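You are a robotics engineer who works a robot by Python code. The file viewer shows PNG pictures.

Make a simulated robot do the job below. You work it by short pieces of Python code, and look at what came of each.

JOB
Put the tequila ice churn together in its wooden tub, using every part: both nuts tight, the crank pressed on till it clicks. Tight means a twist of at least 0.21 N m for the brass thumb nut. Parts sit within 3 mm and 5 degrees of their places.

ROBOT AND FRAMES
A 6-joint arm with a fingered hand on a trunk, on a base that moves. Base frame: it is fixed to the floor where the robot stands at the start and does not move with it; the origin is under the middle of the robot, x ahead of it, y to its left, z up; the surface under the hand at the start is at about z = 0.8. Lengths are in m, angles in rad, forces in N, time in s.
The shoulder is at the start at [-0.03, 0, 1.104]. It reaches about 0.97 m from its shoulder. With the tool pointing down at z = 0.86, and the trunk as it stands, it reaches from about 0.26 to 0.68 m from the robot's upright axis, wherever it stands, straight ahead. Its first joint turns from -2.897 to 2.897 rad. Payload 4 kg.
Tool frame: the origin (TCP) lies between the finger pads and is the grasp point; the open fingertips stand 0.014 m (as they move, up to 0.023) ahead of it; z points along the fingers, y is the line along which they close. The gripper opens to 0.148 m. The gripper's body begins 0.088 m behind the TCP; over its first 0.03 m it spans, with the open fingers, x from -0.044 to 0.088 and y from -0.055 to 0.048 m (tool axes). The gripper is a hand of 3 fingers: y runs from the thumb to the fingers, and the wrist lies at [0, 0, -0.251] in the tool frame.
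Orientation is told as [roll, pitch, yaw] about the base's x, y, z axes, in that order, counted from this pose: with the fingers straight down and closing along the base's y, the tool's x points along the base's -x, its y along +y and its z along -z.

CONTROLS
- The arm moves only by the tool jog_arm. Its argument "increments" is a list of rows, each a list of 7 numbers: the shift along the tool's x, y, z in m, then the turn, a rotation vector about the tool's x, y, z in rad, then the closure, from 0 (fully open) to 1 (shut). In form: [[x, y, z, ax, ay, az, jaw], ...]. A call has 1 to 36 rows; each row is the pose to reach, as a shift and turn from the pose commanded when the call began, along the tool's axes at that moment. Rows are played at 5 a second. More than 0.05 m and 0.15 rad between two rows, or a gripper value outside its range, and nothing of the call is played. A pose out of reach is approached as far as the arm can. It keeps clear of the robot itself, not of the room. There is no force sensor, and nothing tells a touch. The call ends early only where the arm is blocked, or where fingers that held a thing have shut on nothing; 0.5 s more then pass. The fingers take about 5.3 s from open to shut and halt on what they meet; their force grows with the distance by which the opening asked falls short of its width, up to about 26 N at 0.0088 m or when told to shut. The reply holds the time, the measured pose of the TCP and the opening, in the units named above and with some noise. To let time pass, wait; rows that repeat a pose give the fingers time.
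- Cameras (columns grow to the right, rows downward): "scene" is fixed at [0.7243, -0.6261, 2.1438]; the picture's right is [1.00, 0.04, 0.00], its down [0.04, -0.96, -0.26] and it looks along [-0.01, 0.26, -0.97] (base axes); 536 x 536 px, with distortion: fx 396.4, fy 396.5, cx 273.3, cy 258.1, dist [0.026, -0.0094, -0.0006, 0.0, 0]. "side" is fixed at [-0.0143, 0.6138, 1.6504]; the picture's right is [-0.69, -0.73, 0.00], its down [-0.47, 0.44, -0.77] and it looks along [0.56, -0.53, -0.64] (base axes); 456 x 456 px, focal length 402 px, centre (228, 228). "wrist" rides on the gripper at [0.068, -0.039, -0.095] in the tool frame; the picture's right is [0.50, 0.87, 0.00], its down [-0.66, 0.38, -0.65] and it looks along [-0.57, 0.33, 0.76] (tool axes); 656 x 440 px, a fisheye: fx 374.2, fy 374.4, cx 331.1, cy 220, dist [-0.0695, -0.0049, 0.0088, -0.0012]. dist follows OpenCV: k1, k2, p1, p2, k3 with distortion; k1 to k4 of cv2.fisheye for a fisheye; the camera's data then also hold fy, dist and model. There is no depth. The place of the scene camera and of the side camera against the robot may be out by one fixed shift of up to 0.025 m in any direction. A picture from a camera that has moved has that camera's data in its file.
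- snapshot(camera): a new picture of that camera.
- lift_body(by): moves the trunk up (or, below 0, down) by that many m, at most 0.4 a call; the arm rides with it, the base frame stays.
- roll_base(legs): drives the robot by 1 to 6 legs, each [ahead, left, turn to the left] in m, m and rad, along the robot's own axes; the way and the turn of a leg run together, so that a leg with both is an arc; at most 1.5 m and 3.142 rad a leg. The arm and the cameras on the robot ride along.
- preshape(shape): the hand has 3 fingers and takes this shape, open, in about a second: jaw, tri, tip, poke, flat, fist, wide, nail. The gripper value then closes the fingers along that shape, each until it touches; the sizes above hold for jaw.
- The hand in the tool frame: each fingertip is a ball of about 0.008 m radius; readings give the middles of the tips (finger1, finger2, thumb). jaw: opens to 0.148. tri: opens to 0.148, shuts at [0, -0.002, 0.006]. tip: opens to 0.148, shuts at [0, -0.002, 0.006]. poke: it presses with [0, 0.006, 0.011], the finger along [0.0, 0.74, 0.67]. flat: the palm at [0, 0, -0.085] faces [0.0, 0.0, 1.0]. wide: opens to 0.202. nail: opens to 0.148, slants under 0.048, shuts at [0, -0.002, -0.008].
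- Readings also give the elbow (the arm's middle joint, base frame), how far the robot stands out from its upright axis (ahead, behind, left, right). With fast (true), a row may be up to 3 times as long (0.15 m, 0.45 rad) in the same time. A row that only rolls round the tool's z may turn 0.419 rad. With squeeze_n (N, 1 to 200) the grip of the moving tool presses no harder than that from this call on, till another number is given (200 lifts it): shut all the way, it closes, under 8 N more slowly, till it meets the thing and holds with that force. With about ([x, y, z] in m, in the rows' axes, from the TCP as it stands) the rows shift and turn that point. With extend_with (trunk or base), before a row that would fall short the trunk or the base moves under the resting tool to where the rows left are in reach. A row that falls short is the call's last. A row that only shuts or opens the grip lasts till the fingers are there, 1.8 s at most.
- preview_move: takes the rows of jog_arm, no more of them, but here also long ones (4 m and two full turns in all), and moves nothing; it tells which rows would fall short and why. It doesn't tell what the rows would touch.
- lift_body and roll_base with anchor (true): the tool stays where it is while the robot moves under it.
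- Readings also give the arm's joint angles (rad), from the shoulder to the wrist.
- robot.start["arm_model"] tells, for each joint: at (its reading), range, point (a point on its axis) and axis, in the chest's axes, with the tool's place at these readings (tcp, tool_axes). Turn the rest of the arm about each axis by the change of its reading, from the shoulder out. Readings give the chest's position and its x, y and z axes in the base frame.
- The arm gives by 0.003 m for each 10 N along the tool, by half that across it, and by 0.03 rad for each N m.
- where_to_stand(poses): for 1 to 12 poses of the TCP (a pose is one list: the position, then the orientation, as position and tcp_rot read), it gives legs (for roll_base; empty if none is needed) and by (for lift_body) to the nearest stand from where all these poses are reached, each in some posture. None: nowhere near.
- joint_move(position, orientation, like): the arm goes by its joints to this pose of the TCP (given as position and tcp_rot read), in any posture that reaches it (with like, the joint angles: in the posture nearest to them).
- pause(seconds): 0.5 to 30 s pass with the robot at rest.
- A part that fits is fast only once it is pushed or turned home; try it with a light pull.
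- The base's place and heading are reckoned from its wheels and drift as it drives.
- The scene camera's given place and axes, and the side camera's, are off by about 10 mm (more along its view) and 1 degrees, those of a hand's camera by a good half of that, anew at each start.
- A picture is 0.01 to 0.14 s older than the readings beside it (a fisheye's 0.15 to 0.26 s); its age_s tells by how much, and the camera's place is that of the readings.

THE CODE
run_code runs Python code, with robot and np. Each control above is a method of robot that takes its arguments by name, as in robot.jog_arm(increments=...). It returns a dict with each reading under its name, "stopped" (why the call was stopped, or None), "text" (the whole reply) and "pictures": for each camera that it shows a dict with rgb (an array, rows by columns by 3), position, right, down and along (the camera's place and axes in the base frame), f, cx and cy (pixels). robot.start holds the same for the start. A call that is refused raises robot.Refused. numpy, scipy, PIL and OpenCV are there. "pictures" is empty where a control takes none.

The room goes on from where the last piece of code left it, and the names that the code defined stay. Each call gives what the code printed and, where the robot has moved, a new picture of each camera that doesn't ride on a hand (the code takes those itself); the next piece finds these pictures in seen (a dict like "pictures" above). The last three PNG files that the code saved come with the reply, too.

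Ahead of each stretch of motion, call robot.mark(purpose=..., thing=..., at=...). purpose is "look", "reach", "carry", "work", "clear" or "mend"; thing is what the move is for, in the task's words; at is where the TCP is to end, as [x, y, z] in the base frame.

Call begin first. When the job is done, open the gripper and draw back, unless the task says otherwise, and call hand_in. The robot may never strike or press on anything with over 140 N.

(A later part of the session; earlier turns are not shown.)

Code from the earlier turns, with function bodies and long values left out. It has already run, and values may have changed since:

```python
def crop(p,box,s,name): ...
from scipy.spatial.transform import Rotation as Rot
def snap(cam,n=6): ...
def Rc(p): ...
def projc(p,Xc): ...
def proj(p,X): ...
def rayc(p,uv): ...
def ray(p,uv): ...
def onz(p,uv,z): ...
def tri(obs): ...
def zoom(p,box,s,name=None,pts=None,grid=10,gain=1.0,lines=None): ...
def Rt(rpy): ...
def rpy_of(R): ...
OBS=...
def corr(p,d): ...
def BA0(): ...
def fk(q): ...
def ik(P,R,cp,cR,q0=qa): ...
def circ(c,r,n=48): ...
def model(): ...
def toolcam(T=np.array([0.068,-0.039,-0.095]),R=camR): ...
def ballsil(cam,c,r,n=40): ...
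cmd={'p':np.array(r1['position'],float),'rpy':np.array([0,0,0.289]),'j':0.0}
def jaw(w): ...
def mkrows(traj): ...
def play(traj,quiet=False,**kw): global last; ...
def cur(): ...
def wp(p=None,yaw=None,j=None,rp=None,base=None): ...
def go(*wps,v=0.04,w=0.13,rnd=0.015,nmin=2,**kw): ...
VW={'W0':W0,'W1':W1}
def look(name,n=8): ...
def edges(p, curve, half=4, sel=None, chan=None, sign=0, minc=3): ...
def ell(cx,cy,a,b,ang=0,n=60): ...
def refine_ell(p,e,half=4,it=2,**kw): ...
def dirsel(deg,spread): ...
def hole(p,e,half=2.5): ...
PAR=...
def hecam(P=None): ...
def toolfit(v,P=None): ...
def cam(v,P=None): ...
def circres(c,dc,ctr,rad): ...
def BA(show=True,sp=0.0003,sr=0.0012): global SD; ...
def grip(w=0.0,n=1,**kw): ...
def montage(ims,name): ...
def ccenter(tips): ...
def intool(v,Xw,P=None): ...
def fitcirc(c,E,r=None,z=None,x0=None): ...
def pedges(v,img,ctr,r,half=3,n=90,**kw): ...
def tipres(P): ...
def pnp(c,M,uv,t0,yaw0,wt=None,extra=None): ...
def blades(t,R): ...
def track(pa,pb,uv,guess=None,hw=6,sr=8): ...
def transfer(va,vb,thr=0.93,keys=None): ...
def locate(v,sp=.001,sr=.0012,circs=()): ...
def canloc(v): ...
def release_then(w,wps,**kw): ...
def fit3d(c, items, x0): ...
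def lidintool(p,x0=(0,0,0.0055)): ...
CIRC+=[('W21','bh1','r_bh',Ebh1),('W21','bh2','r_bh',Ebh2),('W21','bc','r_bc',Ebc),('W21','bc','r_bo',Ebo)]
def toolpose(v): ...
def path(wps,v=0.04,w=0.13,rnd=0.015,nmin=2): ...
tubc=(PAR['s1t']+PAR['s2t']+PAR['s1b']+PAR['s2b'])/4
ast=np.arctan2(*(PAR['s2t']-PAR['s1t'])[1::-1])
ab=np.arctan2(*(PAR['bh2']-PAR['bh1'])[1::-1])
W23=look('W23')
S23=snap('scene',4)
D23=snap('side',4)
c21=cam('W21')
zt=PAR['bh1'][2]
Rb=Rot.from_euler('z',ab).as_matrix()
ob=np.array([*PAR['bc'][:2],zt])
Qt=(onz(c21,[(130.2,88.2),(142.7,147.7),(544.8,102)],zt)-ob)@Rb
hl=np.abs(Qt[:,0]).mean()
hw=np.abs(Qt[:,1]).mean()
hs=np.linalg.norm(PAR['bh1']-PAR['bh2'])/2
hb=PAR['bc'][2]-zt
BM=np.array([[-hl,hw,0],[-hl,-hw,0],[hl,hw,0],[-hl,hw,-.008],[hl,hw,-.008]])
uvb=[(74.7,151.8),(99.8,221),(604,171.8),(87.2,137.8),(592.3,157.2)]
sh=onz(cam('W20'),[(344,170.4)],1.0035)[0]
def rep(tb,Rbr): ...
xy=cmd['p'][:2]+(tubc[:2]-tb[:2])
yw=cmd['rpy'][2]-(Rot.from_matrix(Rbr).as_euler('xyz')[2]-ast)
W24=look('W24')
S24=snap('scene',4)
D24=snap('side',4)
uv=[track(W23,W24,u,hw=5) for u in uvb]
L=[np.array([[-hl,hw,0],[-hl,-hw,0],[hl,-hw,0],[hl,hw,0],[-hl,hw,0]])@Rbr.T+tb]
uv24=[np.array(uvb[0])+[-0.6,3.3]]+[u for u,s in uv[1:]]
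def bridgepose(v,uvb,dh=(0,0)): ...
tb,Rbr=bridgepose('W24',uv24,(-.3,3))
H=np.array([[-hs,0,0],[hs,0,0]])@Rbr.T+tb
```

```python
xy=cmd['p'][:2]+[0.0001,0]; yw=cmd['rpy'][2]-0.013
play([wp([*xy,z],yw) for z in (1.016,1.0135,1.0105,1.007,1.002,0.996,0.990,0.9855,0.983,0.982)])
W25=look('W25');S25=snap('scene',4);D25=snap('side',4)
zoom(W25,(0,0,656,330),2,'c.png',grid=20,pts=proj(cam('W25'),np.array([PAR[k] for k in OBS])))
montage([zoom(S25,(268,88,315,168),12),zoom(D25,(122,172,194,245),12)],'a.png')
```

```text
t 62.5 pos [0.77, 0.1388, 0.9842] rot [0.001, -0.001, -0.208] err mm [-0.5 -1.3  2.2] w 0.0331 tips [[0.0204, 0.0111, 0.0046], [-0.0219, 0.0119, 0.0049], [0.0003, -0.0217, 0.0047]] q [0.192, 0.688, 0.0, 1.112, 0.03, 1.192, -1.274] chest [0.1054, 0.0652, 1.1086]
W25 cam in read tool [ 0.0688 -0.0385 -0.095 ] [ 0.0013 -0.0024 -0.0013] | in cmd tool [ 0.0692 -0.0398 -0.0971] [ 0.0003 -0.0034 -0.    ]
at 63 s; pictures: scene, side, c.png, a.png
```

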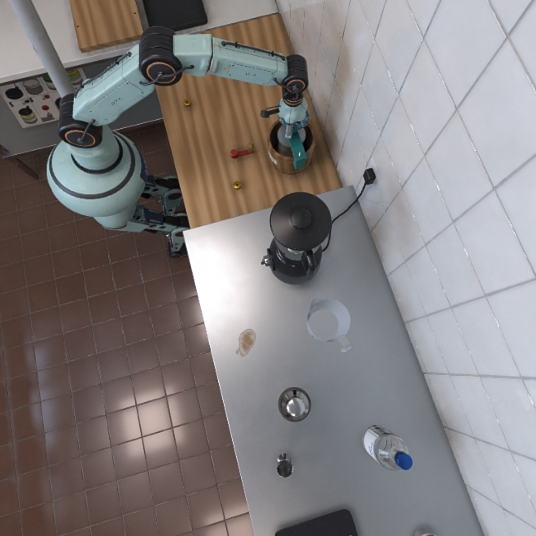

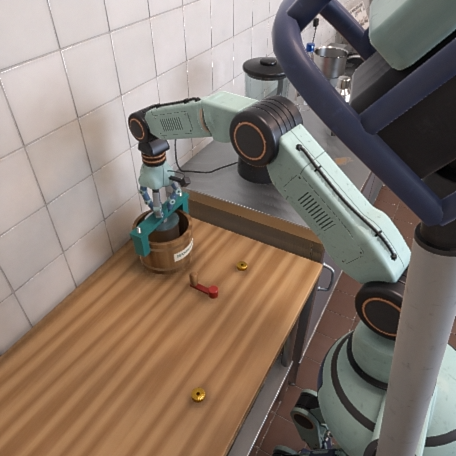

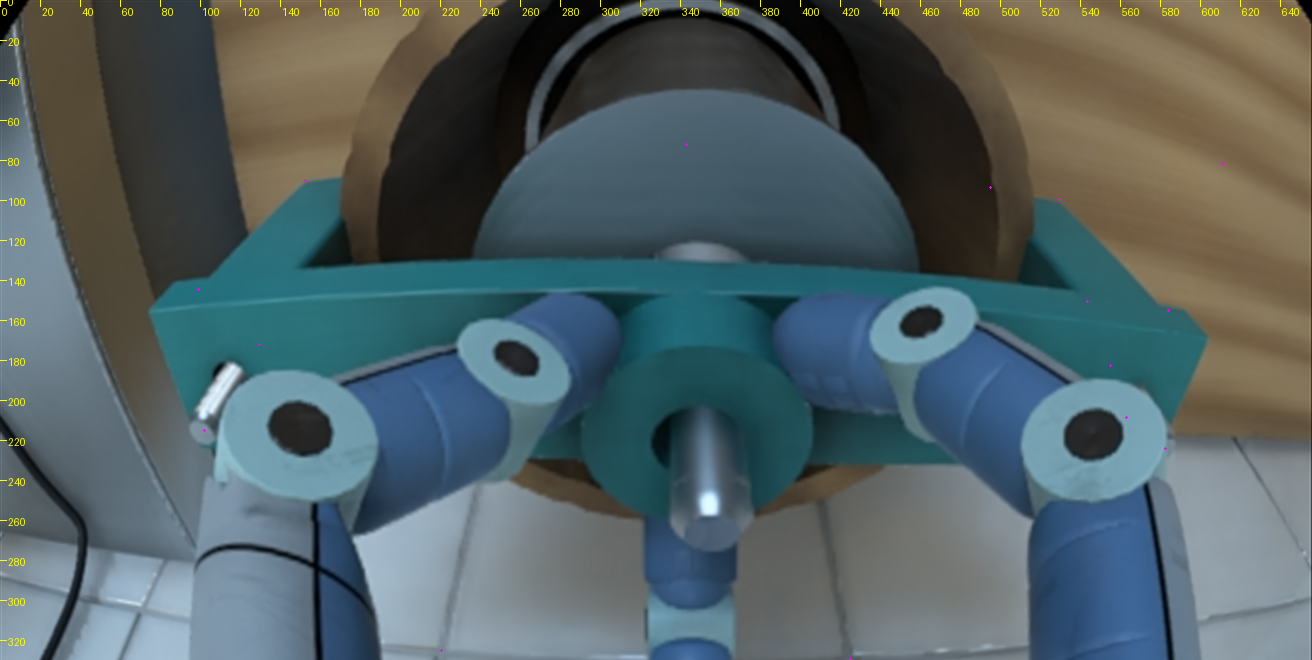

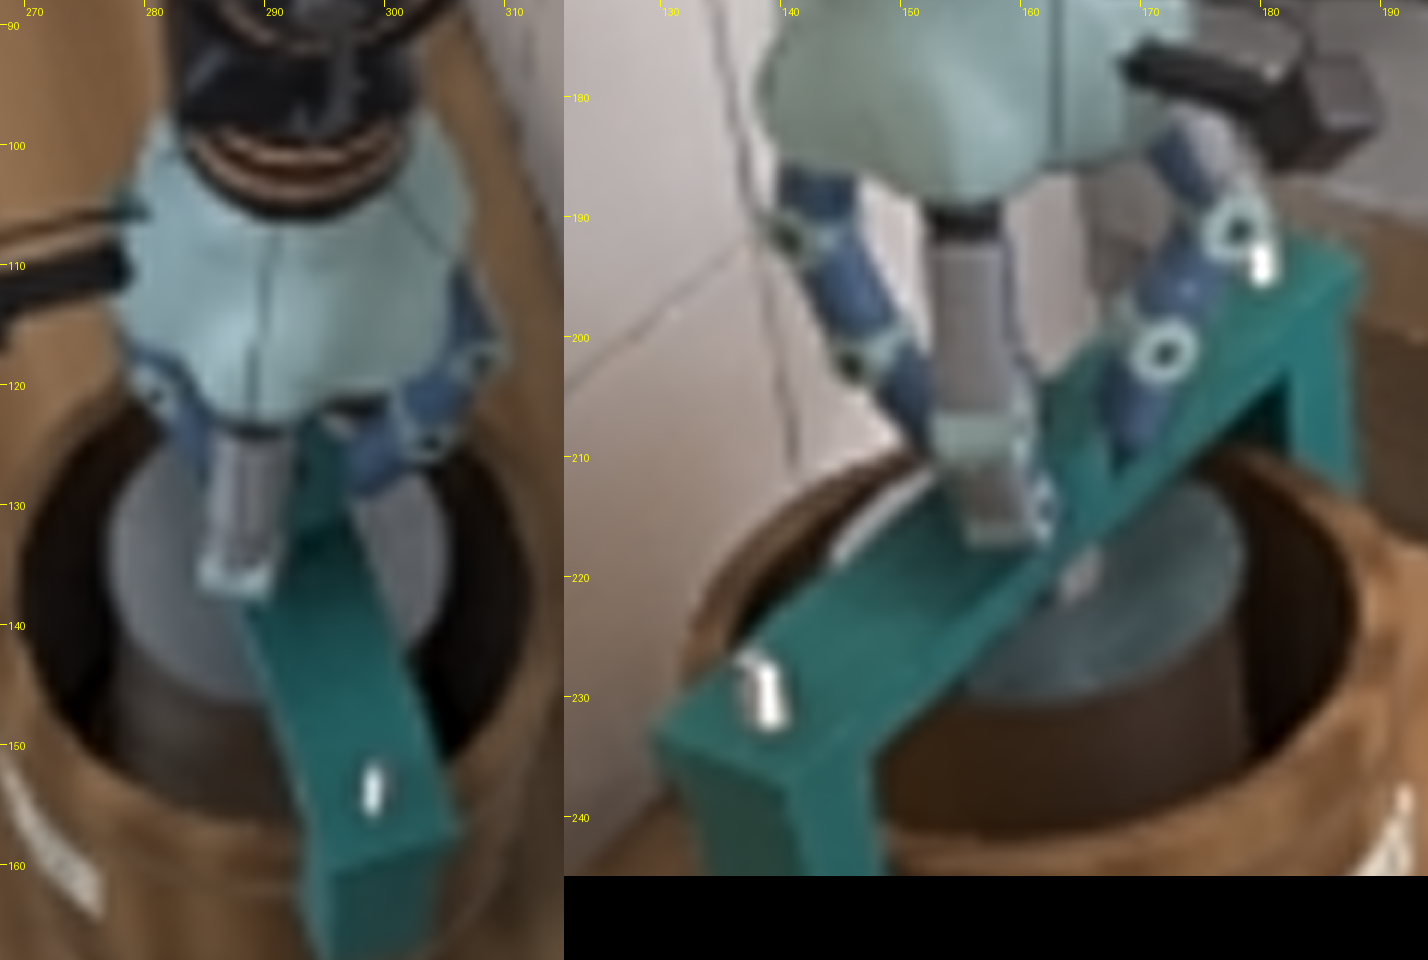

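```python
print('blender',tri([(cam('S'),np.array((300,220))),(cam('D'),np.array((268,62)))]))
robot.mark(purpose="clear",thing="bridge",at=[*cmd['p'][:2],1.035])
release_then(0.05,lambda:[wp([*cmd['p'][:2],1.035],j=jaw(0.05))],v=0.03)
W26=look('W26')
n=PAR['nutA']
T=path([wp([0.72,0.11,1.035],0.0),wp([n[0]+.02,n[1]+.01,0.92],1.0,jaw(0.05)),wp([n[0],n[1],0.855],1.15,jaw(0.05))],rnd=0.02,w=0.14)
pv=robot.preview_move(increments=mkrows(np.vstack([T,wp([n[0],n[1],0.815],1.15)])))['text'];print(pv)
if pv.startswith('every'):
    robot.mark(purpose="reach",thing="first thumb nut",at=[n[0],n[1],0.815])
    play(T)
    W27=look('W27')
    zoom(W27,(0,0,656,440),2,'c.png',grid=20,pts=proj(cam('W27'),np.array([PAR[k] for k in OBS])))
    zoom(W27,(295,90,395,190),10,'a.png')
zoom(W26,(0,0,656,440),2,'b.png',grid=20,pts=proj(cam('W26'),np.array([PAR[k] for k in OBS]+[[*PAR['can6'][:2],1.003]])))
```

```text
blender (array([ 0.7851, -0.2949,  1.2725]), [array([ 0.1, -0.1]), array([0.1, 0. ])])
t 64.7 pos [0.7707, 0.1399, 1.0333] rot [-0.001, -0.001, -0.208] err mm [ 0.2 -0.2 -1.7] w 0.0496 tips [[0.0281, 0.0157, 0.0065], [-0.0277, 0.0162, 0.0059], [0.0003, -0.0321, 0.0065]] q [0.194, 0.654, 0.0, 1.03, 0.028, 1.309, -1.272] chest [0.1056, 0.0652, 1.1085]
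W26 cam in read tool [ 0.0692 -0.0393 -0.0943] [-0.0002 -0.0002  0.0005] | in cmd tool [ 0.0691 -0.0393 -0.0926] [ 0.0008 -0.0012  0.0018]
every row is in reach
fingertips at the last pose, as now bent (base frame): [[0.549, -0.005, 0.808], [0.572, 0.046, 0.808], [0.605, 0.0, 0.808]]
t 67.9 pos [0.575, 0.0131, 0.8534] rot [-0.001, -0.001, 1.149] err mm [-1.  -0.9 -1.6] w 0.0496 tips [[0.0281, 0.0157, 0.0065], [-0.0277, 0.0162, 0.0059], [0.0003, -0.0321, 0.0065]] q [0.428, 0.471, 0.0, 2.032, 0.127, 0.504, -2.965] chest [0.1056, 0.0651, 1.1085]
W27 cam in read tool [ 0.0676 -0.038  -0.0951] [-0.0012  0.0024  0.0008] | in cmd tool [ 0.069  -0.0373 -0.0935] [-0.0002  0.0014  0.0018]
at 68 s; pictures: scene, side, c.png, a.png, b.png
```

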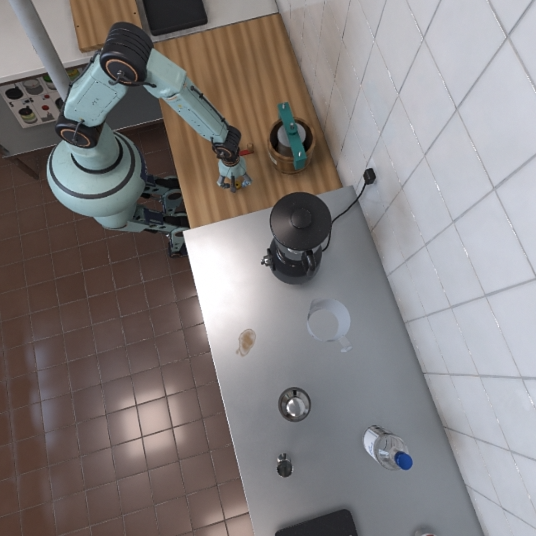

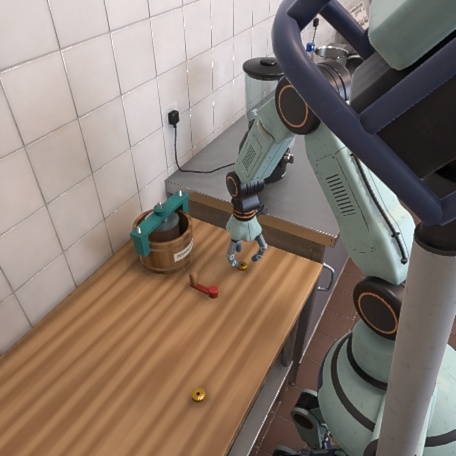

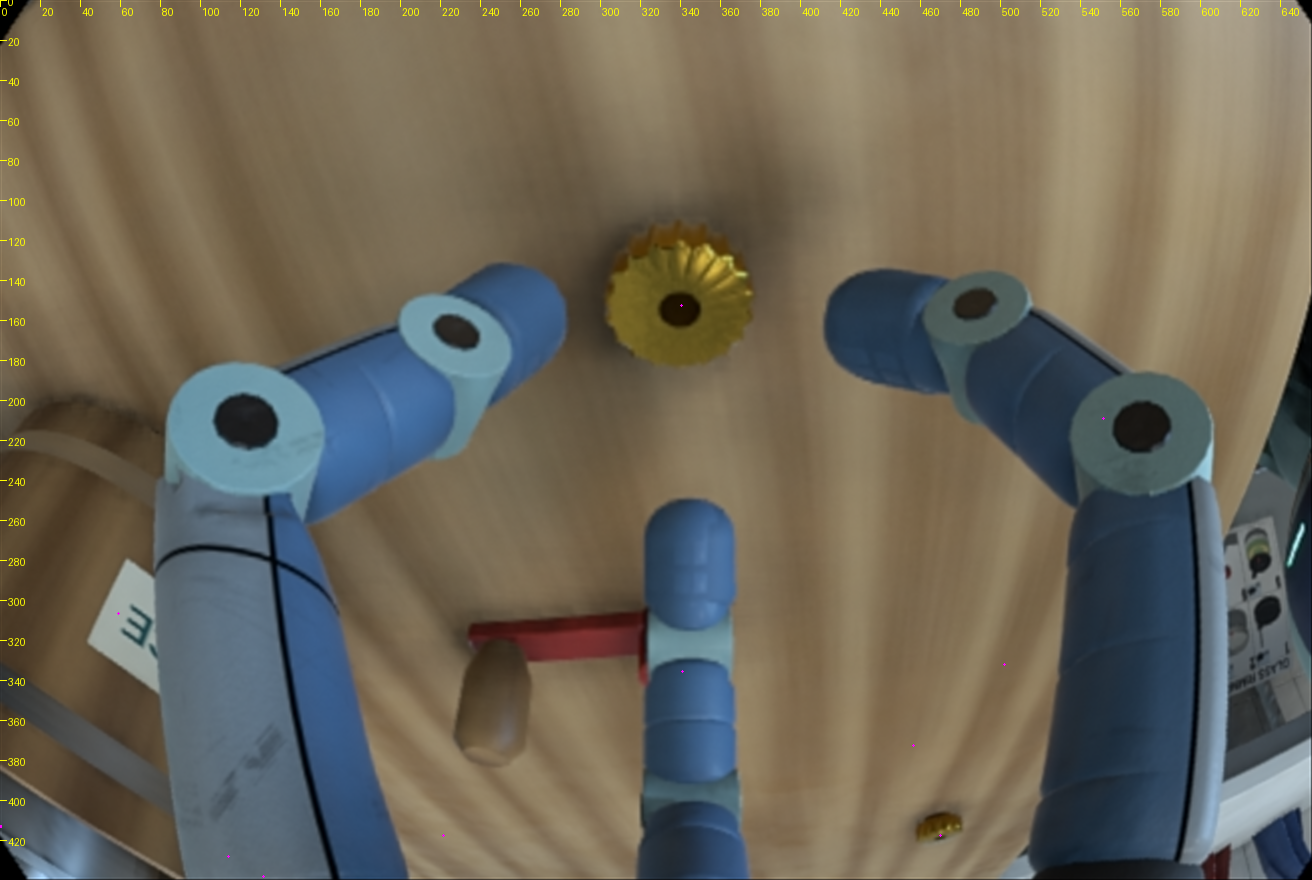

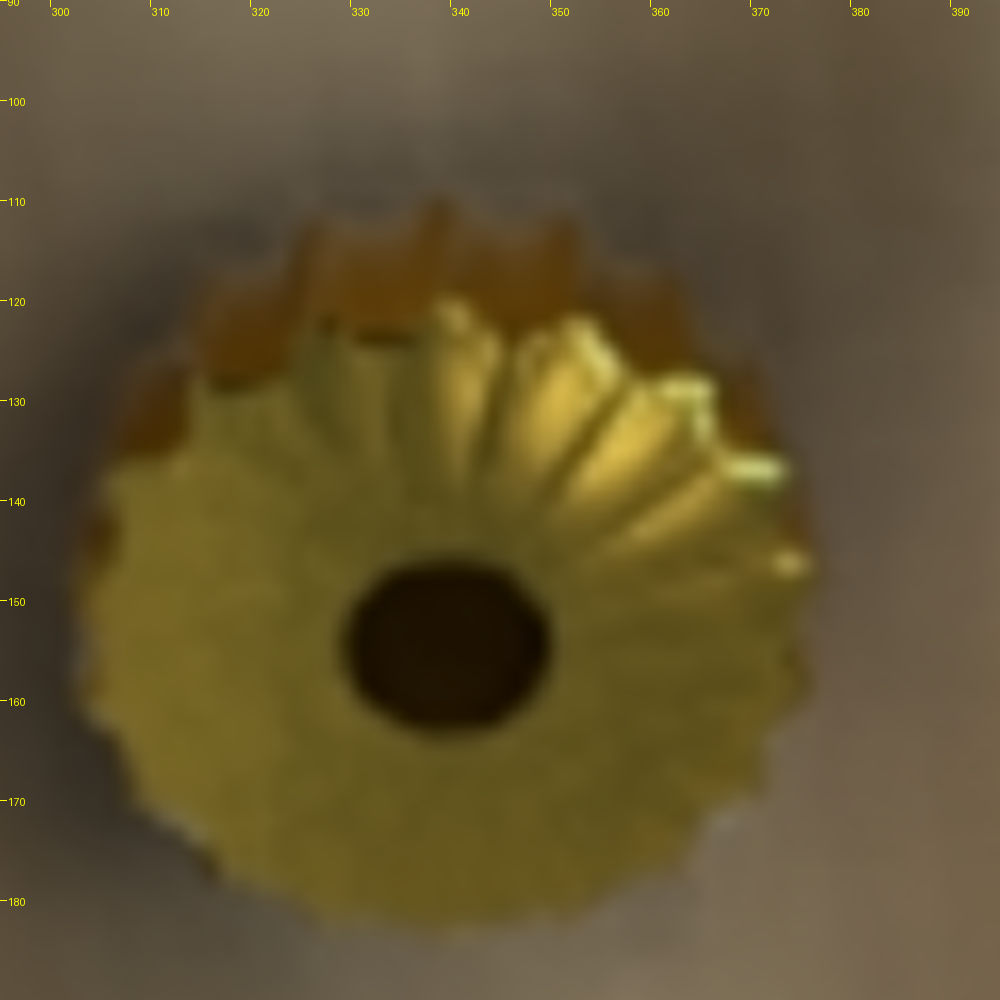

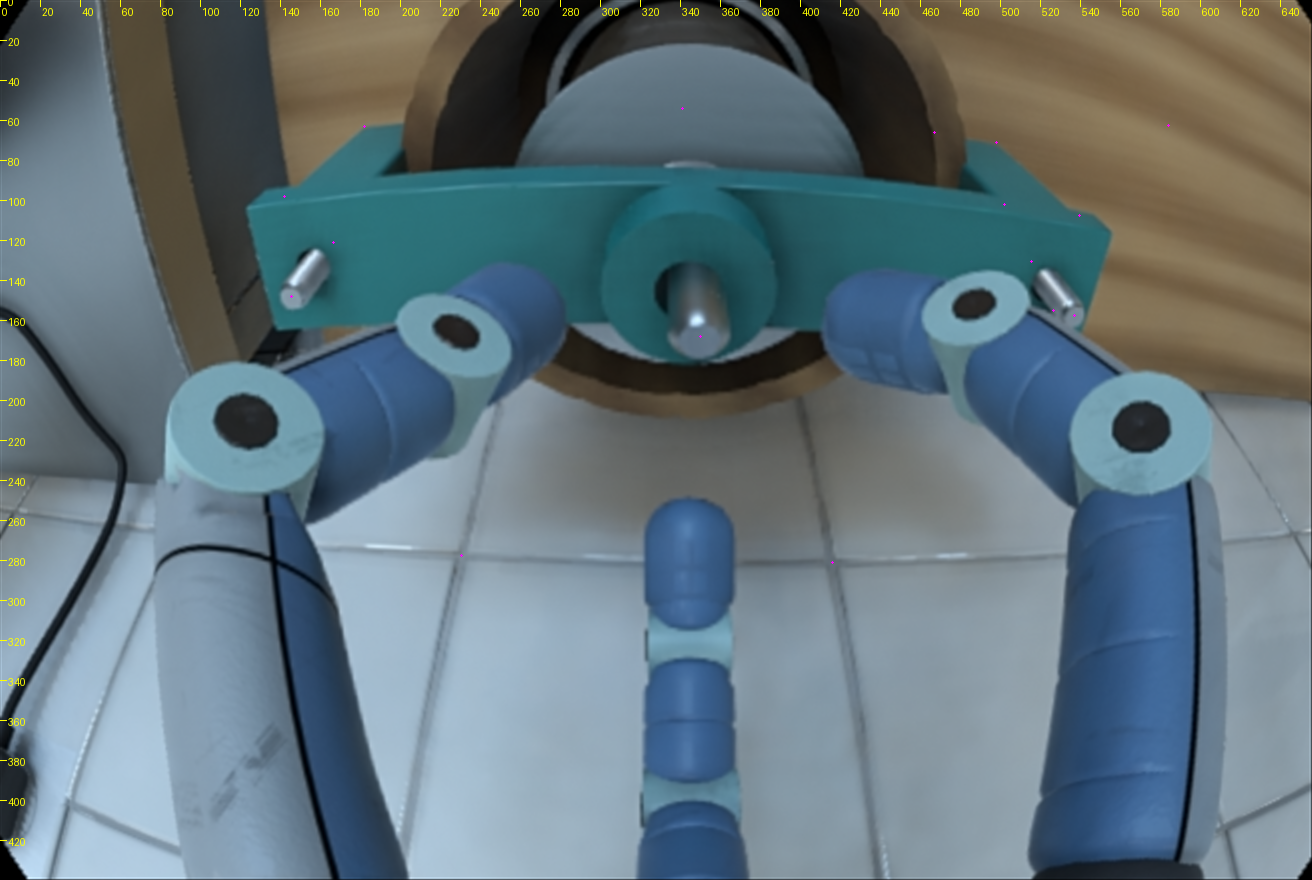

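```python
En,e=refine_ell(W27,(339.6,154.6,10.3,8.8),2,chan=(1,1,1),sign=1);print(e)
PAR['r_nh']=np.array([.0042]);CIRC.append(('W27','nutA','r_nh',En))
transfer('W13','W26',0.9,keys=['s1t','s2t','p2bno','p1bno']);transfer('W20','W26',0.95,keys=['s1t','s2t','p2bno','p1bno'])
montage([zoom(W27,(452,398,488,428),14),zoom(W27,(220,295,335,390),5)],'a.png')
BA(['he','nutA','nutB','r_nh','s1t','s2t','hub','nW26','nW27'],sp=.0007,sr=.001)
c=cam('W27');n=PAR['nutA']
print(np.linalg.norm((onz(c,[(302.5,152),(376,152),(340,183),(339.5,120)],n[2])-n)[:,:2],axis=1))
for dz in (.010,.012,.014,.016): print(dz,np.linalg.norm((onz(c,[(338.8,109.7),(327,111.8),(351.3,111.5),(344.5,113.8)],n[2]-dz)-n)[:,:2],axis=1))
print(intool('W27',n),toolfit('W27')[0]-cmd['p'])
```

```text
(339.6833190917969, 154.6476593017578, 8.730690956115723, 10.43970775604248, 89.58380889892578)
W26 ['p2bno', 'p1bno']
W26 ['p2bno', 'p1bno']
cost 131.4
D rms 0.25 {}
S rms 0.17 {}
W0 rms 0.3 {'dtop': [0.2, 1.2]}
W1 rms 0.22 {}
W13 rms 0.22 {}
W2 rms 0.11 {}
W20 rms 0.17 {}
W21 rms 0.11 {}
W23 rms 0.27 {}
W24 rms 0.32 {}
W26 rms 0.13 {}
W3 rms 0.12 {}
W4 rms 0.24 {}
W5 rms 0.33 {}
W6 rms 0.27 {}
W7 rms 0.27 {}
W8 rms 0.14 {}
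W9 rms 0.33 {}
circ W2 cantop 0.03 0.38
he [-0.0053 -0.0005  0.0026  0.001  -0.0012 -0.0026] +- [0.2 0.5 0.7 1.  1.  0.9]
nutA [0.5761 0.0142 0.8141] +- [0.5 0.5 0.9]
nutB [0.3667 0.3626 0.8141] +- [0.6 0.7 1. ]
r_nh [0.0042] +- [0.1]
s1t [0.7989 0.0506 0.9846] +- [0.5 0.4 0.9]
s2t [0.7434 0.2325 0.9848] +- [0.4 0.4 0.8]
hub [0.5605 0.1413 0.8203] +- [0.7 0.5 1.3]
nW26 [-0.0001 -0.0001 -0.0002 -0.0001  0.      0.0002] +- [0.4 0.4 0.5 1.  1.  0.9]
nW27 [-0.0003 -0.0005 -0.0002 -0.      0.     -0.    ] +- [0.5 0.6 0.7 1.  1.  1. ]
[0.0152 0.0149 0.0142 0.0159]
0.01 [0.0159 0.0158 0.0159 0.0142]
0.012 [0.0151 0.015  0.0151 0.0133]
0.014 [0.0142 0.0142 0.0143 0.0124]
0.016 [0.0133 0.0134 0.0135 0.0115]
[-0.0018 -0.0013  0.0392] [-0.0019 -0.0008 -0.0017]
at 68 s; pictures: a.png
```

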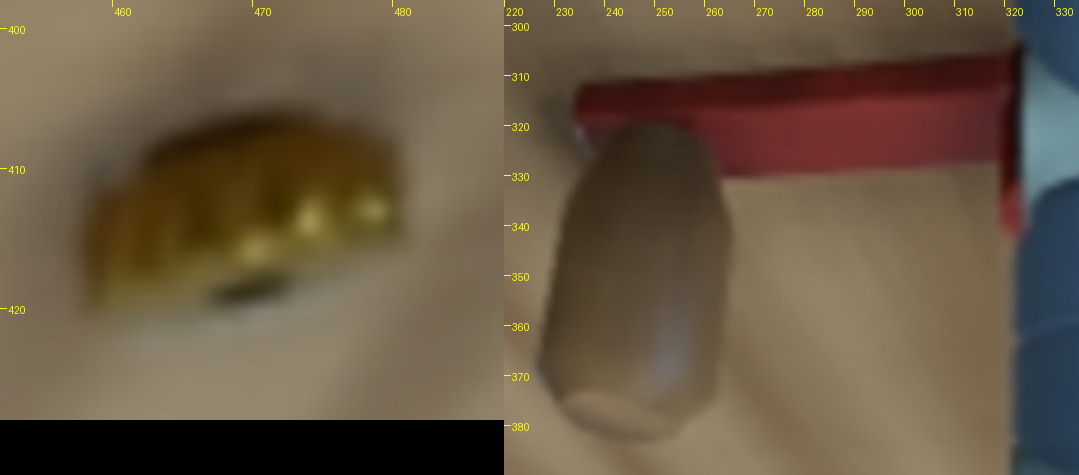

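```python
n=PAR['nutA']
robot.mark(purpose="reach",thing="first thumb nut",at=[n[0],n[1],0.815])
go(wp([n[0]+.001,n[1]+.0004,0.826],1.10,jaw(0.042)),wp([n[0]+.001,n[1]+.0004,0.8158],1.10,jaw(0.040)),v=0.018,rnd=.004)
grip(0,squeeze_n=12)
W28=look('W28')
def nutintool(p,r=None):
    E,e=refine_ell(p,(348,218,13,10),7,it=3,chan=(1,1,1),sign=1)
    return fitcirc(hecam(),E,r=PAR['r_nh'][0] if r is None else r,x0=[0,0,0]),np.round(e,2)
print(nutintool(W28),intool('W28',n))
zoom(W28,(220,110,480,300),4,'a.png',grid=20)
```

```text
t 69.9 pos [0.5776, 0.015, 0.8147] rot [-0.002, 0.003, 1.104] err mm [ 0.5  0.4 -1.1] w 0.0404 tips [[0.0244, 0.0145, 0.0061], [-0.0238, 0.0145, 0.006], [-0.0001, -0.0276, 0.0056]] q [0.419, 0.562, 0.0, 2.021, 0.147, 0.424, -2.932] chest [0.1055, 0.0652, 1.1085]
t 71.3 pos [0.5776, 0.0148, 0.8145] rot [-0.003, 0.003, 1.104] err mm [ 0.5  0.2 -1.3] w 0.0253 tips [[0.0165, 0.0101, 0.0062], [-0.0166, 0.0101, 0.0052], [0.0001, -0.0198, 0.0065]] q [0.419, 0.562, 0.0, 2.023, 0.145, 0.422, -2.93] chest [0.1055, 0.0652, 1.1085]
W28 cam in read tool [ 0.0692 -0.0376 -0.0941] [-0.0015  0.0006  0.0014] | in cmd tool [ 0.0683 -0.0379 -0.0931] [ 0.0015  0.0036 -0.0026]
((array([ 0.0014, -0.    , -0.0018]), np.float64(0.004226984536916473), np.float64(0.15864161342666266)), array([350.43, 215.4 ,  10.25,  13.28,  86.19])) [0.0008 0.0002 0.0001]
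at 71 s; pictures: scene, side, a.png
```

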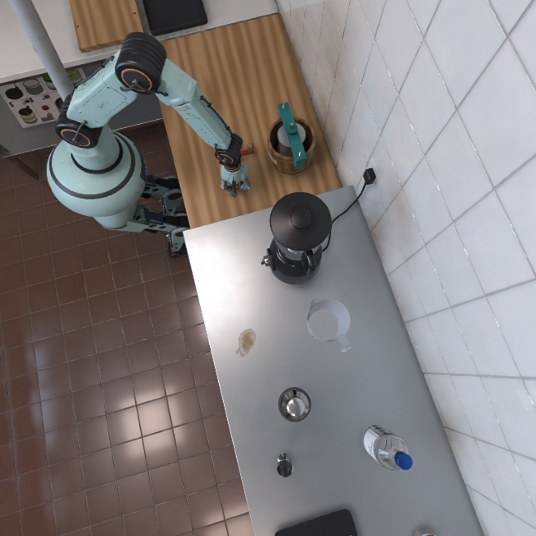

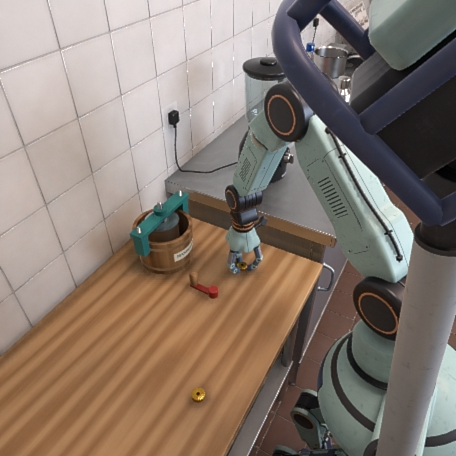

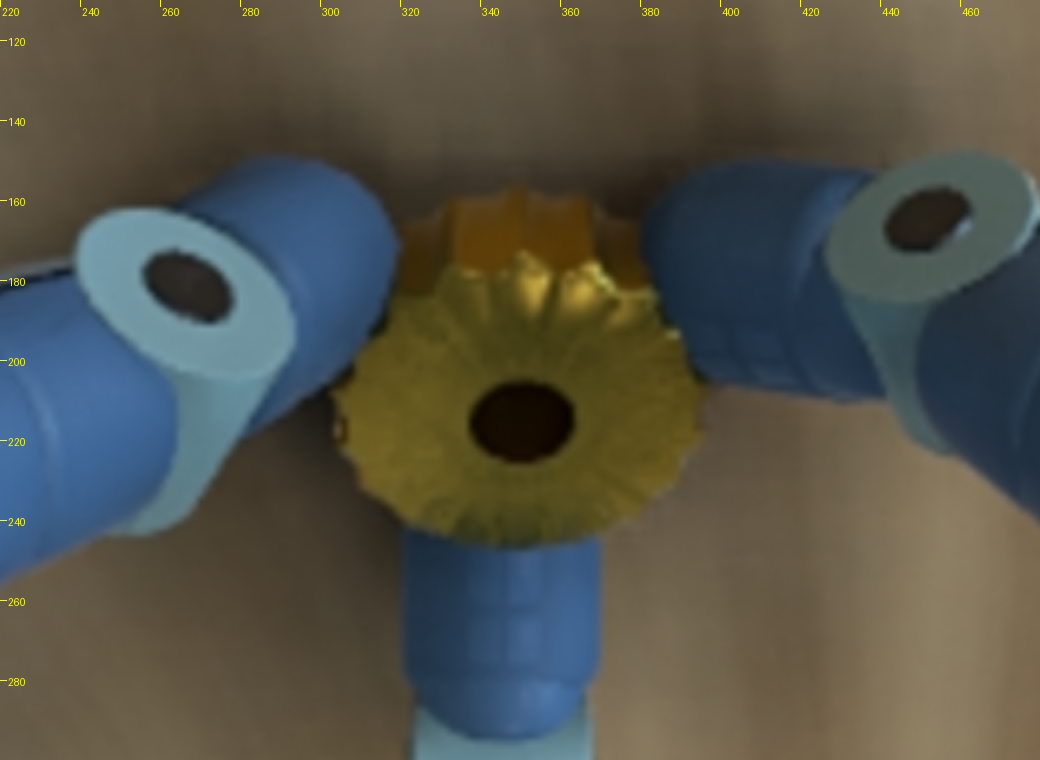

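```python
s1=PAR['s1t']
robot.mark(purpose="carry",thing="first thumb nut",at=[s1[0],s1[1],1.0])
p0=cmd['p'].copy()
go(wp(p0+[0.004,0,0.05]),wp([0.735,0.032,1.035],1.17),wp([s1[0]+.0005,s1[1],1.036],1.2),wp([s1[0]+.0005,s1[1],1.029],1.2),v=0.034,rnd=0.01)
W29=look('W29');print(nutintool(W29))
c=cam('W29')
zoom(W29,(0,0,656,440),2,'c.png',grid=20,pts=proj(c,np.array([PAR[k] for k in OBS])))
zoom(W29,(290,80,410,260),6,'a.png')
montage([zoom(W26,(118,88,175,170),8),zoom(W26,(505,98,562,175),8)],'b.png')
```

```text
t 74.5 pos [0.7993, 0.0501, 1.0283] rot [-0.002, 0.001, 1.195] err mm [-0.1 -0.5 -0.7] w 0.0253 tips [[0.0183, 0.0094, 0.0062], [-0.0163, 0.0102, 0.0053], [0.0002, -0.0185, 0.006]] q [0.339, 0.759, 0.0, 0.855, 0.049, 1.384, -2.82] chest [0.1056, 0.0652, 1.1085]
W29 cam in read tool [ 0.068  -0.0359 -0.0936] [0.0007 0.0005 0.0005] | in cmd tool [ 0.0686 -0.0355 -0.093 ] [0.0027 0.0015 0.0055]
((array([ 0.0014,  0.0002, -0.0018]), np.float64(0.004226984536916473), np.float64(0.16346705163703767)), array([351.13, 215.53,  10.25,  13.25,  86.75]))
at 74 s; pictures: scene, side, c.png, a.png, b.png
```

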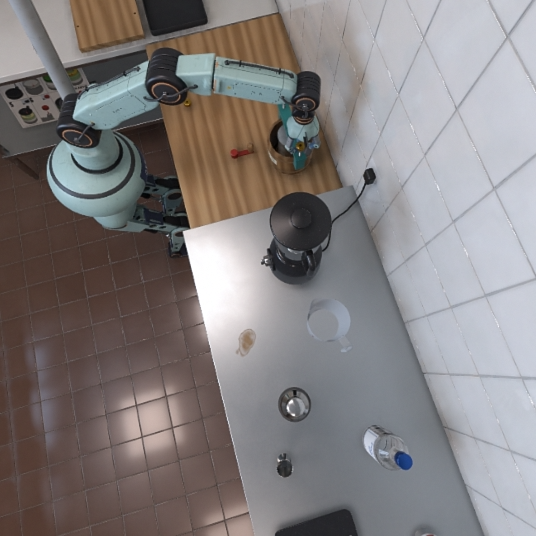

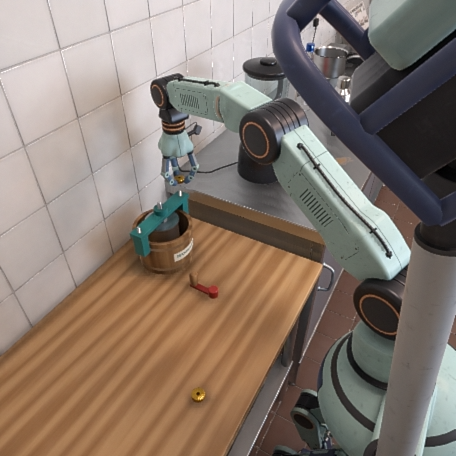

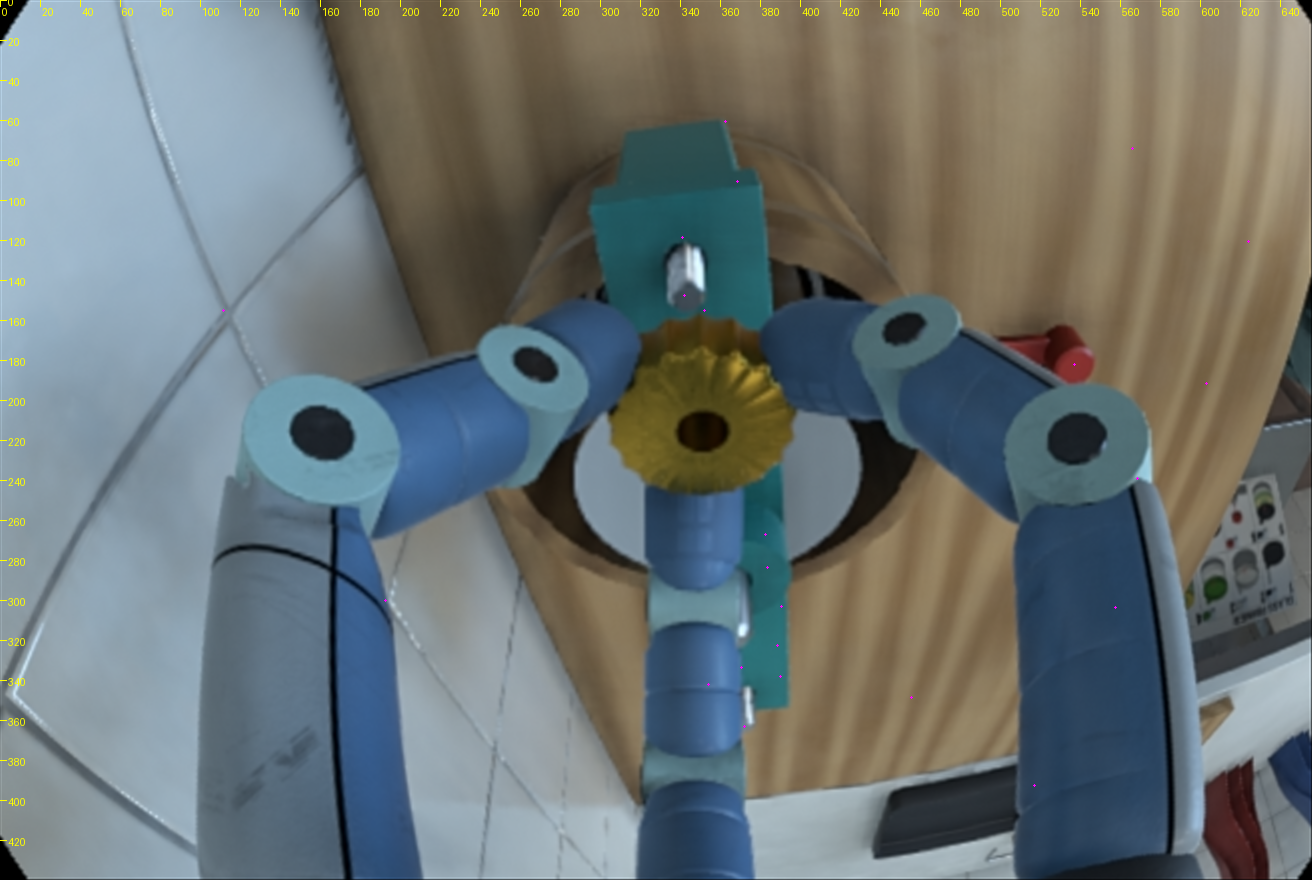

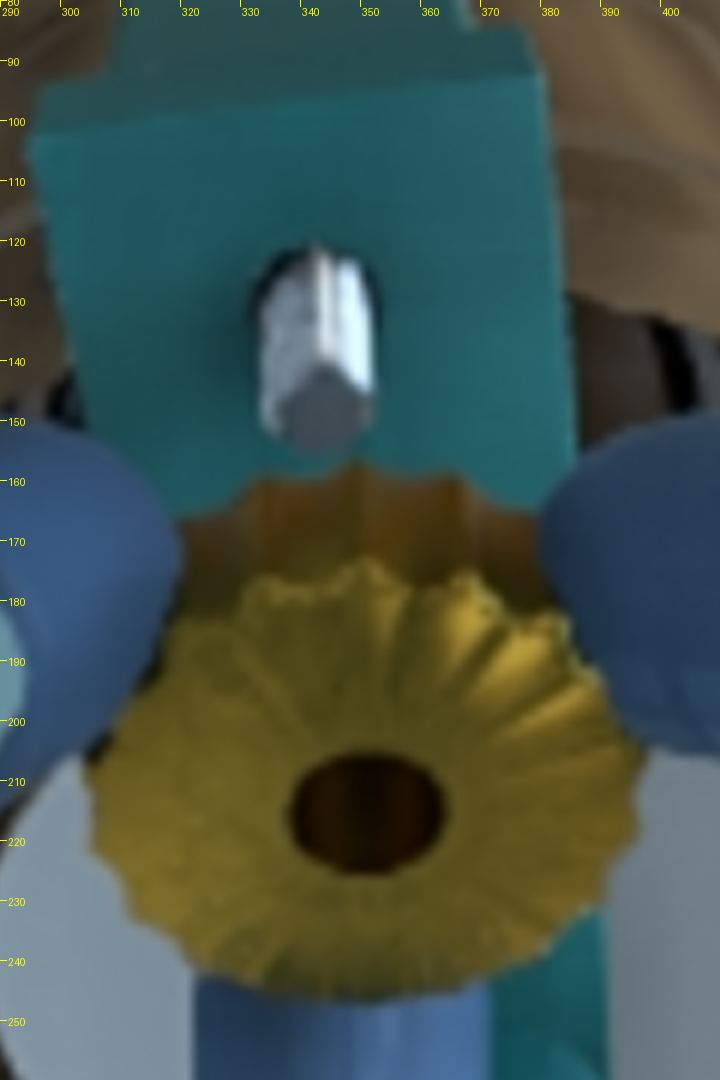

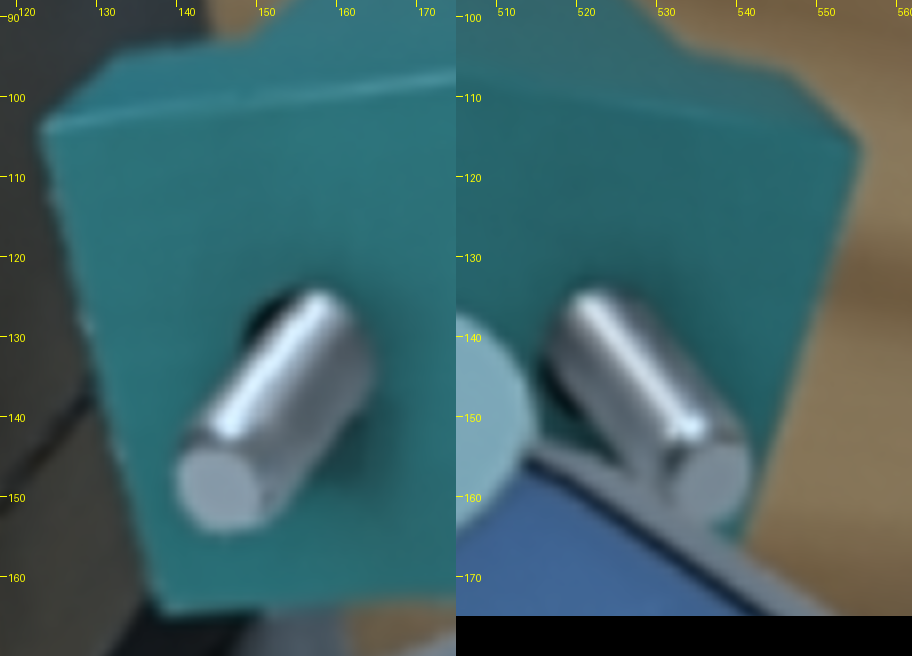

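```python
OBS['s1t'].update(W29=(343.3,148.6),W26=(145.2,149));OBS['s2t']['W26']=(537,158)
OBS['gNL']={'W26':(122.7,103.7),'W29':(380.5,92)};OBS['gFL']={'W26':(138.5,165),'W29':(294.5,102.7)}
OBS['tA']['W29']=(113.3,156);OBS['p1bno']['W29']=(361.7,59.8)
E,e=refine_ell(W29,(536.8,182,9.5,9),2);print(e);OBS['hub']['W29']=e[:2]
BA(['he','nutA','nutB','s1t','s2t','hub','gNL','gFL','nW26','nW29'],sp=.0007,sr=.001)
h=hecam();nt=onz(h,[(351.1,215.7)],0.0)[0];print('nut in tool',nt,'stud in tool',intool('W29',PAR['s1t']))
t,R=toolfit('W29');print('tool-cmd',t-cmd['p'],'nut-stud',t+R@(nt+[0,0,.016])-PAR['s1t'])
```

```text
(537.0860595703125, 182.76670837402344, 8.69746208190918, 9.577513694763184, 63.888389587402344)
cost 133.9
D rms 0.25 {}
S rms 0.16 {}
W0 rms 0.3 {'dtop': [0.2, 1.2]}
W1 rms 0.22 {}
W13 rms 0.22 {}
W2 rms 0.12 {}
W20 rms 0.16 {}
W21 rms 0.12 {}
W23 rms 0.28 {}
W24 rms 0.3 {}
W26 rms 0.19 {}
W29 rms 0.12 {}
W3 rms 0.12 {}
W4 rms 0.24 {}
W5 rms 0.37 {'s2t': [-0.2, -1.0]}
W6 rms 0.27 {}
W7 rms 0.27 {}
W8 rms 0.14 {}
W9 rms 0.35 {}
circ W2 cantop 0.03 0.38
he [-0.0053 -0.0005  0.0024  0.0011 -0.001  -0.0025] +- [0.2 0.5 0.7 1.  1.  0.8]
nutA [0.576  0.0142 0.8143] +- [0.5 0.5 0.9]
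nutB [0.3666 0.3626 0.8143] +- [0.6 0.7 0.9]
s1t [0.7987 0.0506 0.9848] +- [0.4 0.3 0.8]
s2t [0.7431 0.2324 0.9849] +- [0.4 0.3 0.8]
hub [0.5604 0.1413 0.8206] +- [0.5 0.5 1. ]
gNL [0.7856 0.0283 0.9691] +- [0.4 0.4 0.9]
gFL [0.8217 0.0394 0.9689] +- [0.4 0.4 0.9]
nW26 [-0.0002  0.0001 -0.0003 -0.0001  0.0001 -0.    ] +- [0.3 0.3 0.3 0.9 1.  0.9]
nW29 [ 0.0003 -0.0004  0.0002 -0.0003  0.0001  0.0002] +- [0.4 0.4 0.5 1.  0.9 0.9]
nut in tool [0.0002 0.0011 0.    ] stud in tool [-0.0004 -0.0004  0.0431]
tool-cmd [-0.0013 -0.0001 -0.0011] nut-stud [-0.0016  0.0001  0.0271]
at 74 s; pictures: none, as the robot has not moved
```

```python
xy=cmd['p'][:2]+[0.0014,-0.0001]
play([wp([*xy,z]) for z in (1.026,1.018,1.010,1.004,1.001,0.9985,0.997,0.9965)])
W30=look('W30');print(nutintool(W30))
transfer('W29','W30',0.85,keys=['gNL','gFL','tA','p1bno']);locate('W30')
print(intool('W30',PAR['s1t']))
c=cam('W30');D30=snap('side',3)
zoom(W30,(0,0,656,440),2,'c.png',grid=20,pts=proj(c,np.array([PAR[k] for k in OBS])))
montage([zoom(W30,(280,70,420,260),5),zoom(D30,(160,165,205,220),14)],'a.png')
```

```text
t 76.2 pos [0.7998, 0.0512, 0.9974] rot [-0.002, 0.001, 1.195] err mm [-1.   0.7  0.9] w 0.0253 tips [[0.0183, 0.0094, 0.0062], [-0.0163, 0.0102, 0.0053], [0.0002, -0.0185, 0.006]] q [0.335, 0.784, 0.0, 0.904, 0.049, 1.311, -2.82] chest [0.1056, 0.0652, 1.1085]
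W30 cam in read tool [ 0.0688 -0.0373 -0.0933] [ 0.0001  0.0011 -0.0011] | in cmd tool [ 0.0686 -0.0356 -0.0943] [0.0021 0.0021 0.0039]
((array([ 0.0011,  0.0005, -0.0013]), np.float64(0.004228774877623109), np.float64(0.17036384111742497)), array([351.25, 215.66,  10.19,  13.15,  87.25]))
W30 ['tA', 'p1bno', 'gNL', 'gFL']
loc W30 [ 0.0009  0.001   0.0008 -0.001   0.0004 -0.0002] 1.63 tool-cmd [-1.3  1.9  1. ]
[0.0019 0.0002 0.0126]
at 76 s; pictures: scene, side, c.png, a.png
```

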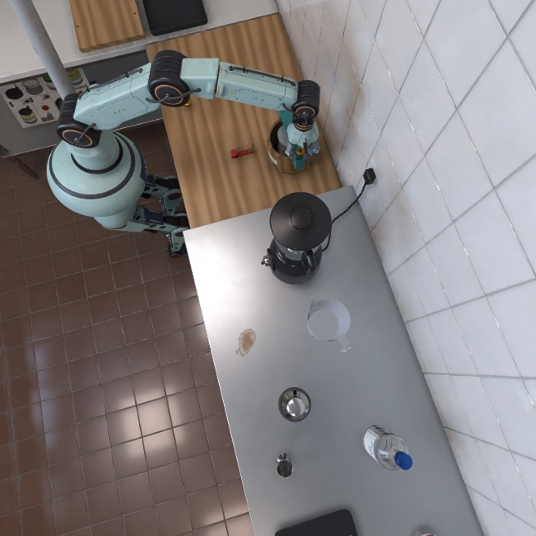

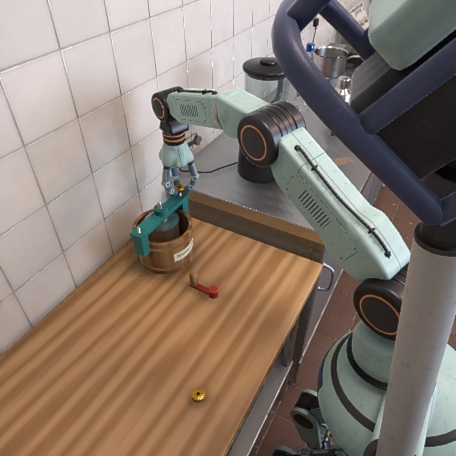

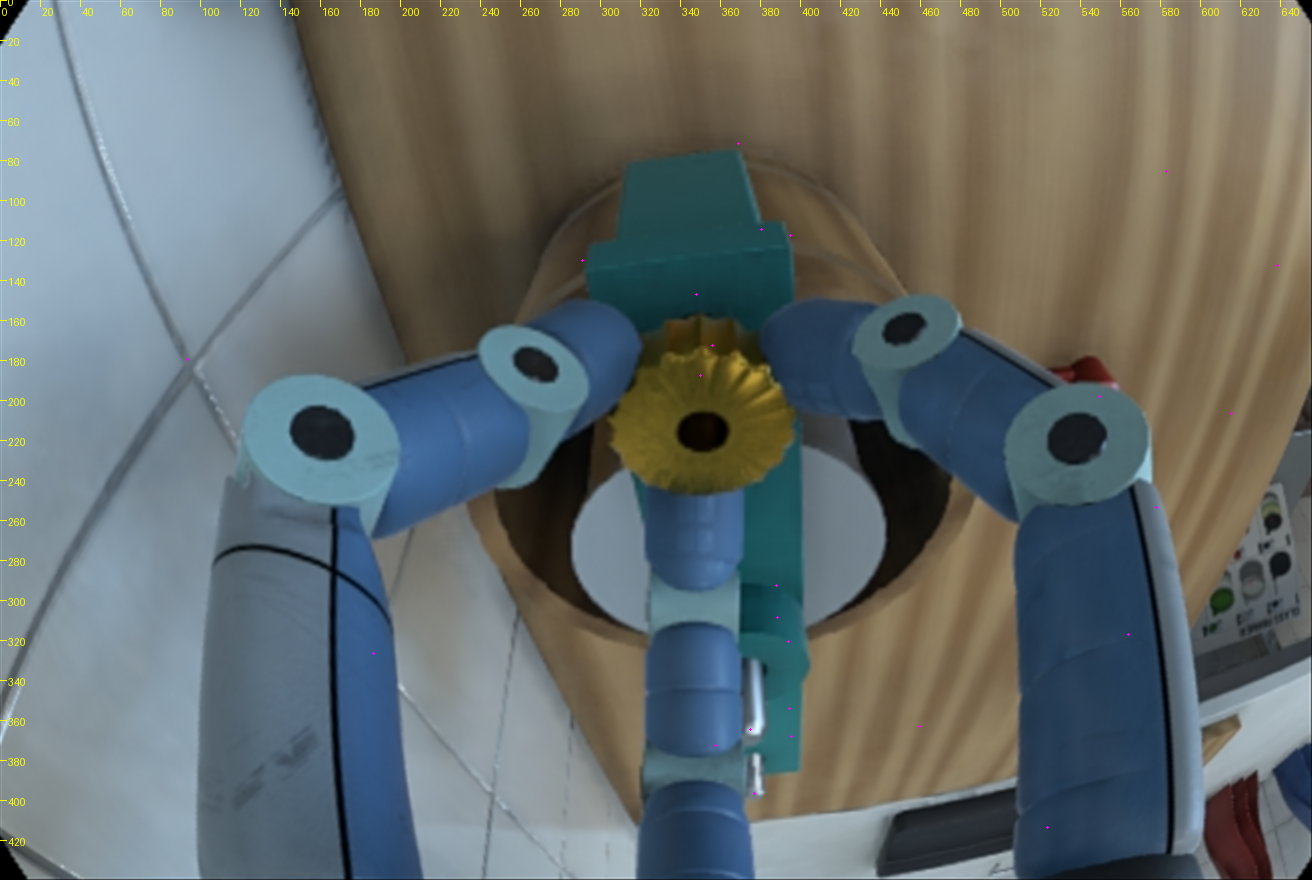

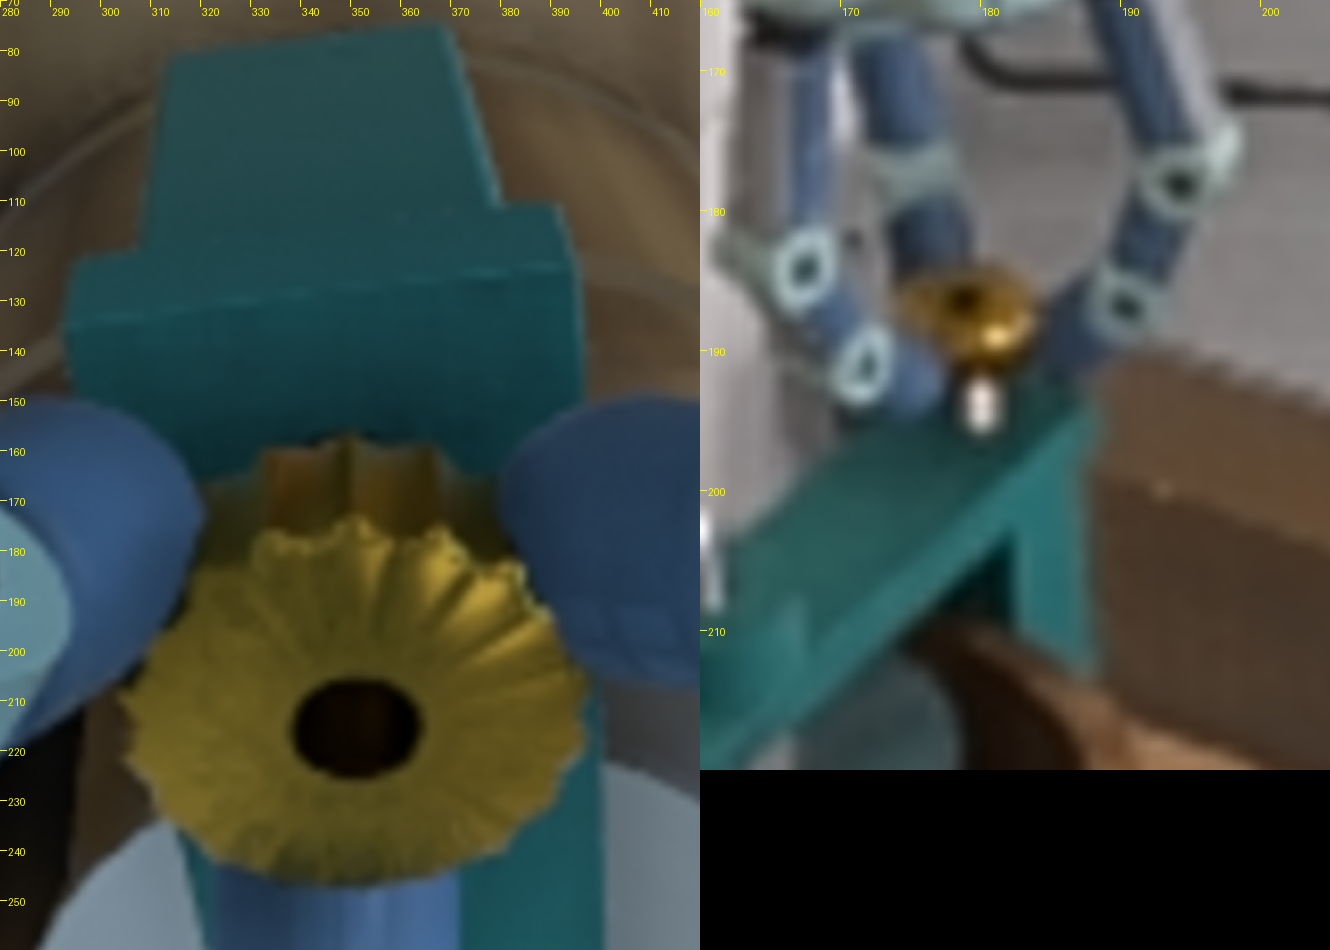

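```python
for k,uv in dict(gNL=(395.3,122.5),gFL=(292.3,135.2),p1bno=(369.7,74.6),tA=(95.8,183)).items(): OBS[k]['W30']=uv
locate('W30',sp=.002);print(intool('W30',PAR['s1t']),toolfit('W30')[0])
print(robot.preview_move(increments=[[0,0,0.0001*i,0,0,0.4*i,1] for i in range(1,15)])['text'])
```

```text
loc W30 [ 0.0015 -0.0009  0.0008 -0.      0.0001 -0.0014] 0.31 tool-cmd [-0.7 -0.1  0.9]
[0.0004 0.0014 0.0126] [0.8001 0.0504 0.9974]
every row is in reach
fingertips at the last pose, as now bent (base frame): [[0.796, 0.03, 0.988], [0.785, 0.062, 0.989], [0.818, 0.056, 0.988]]
at 76 s; pictures: scene, side
```

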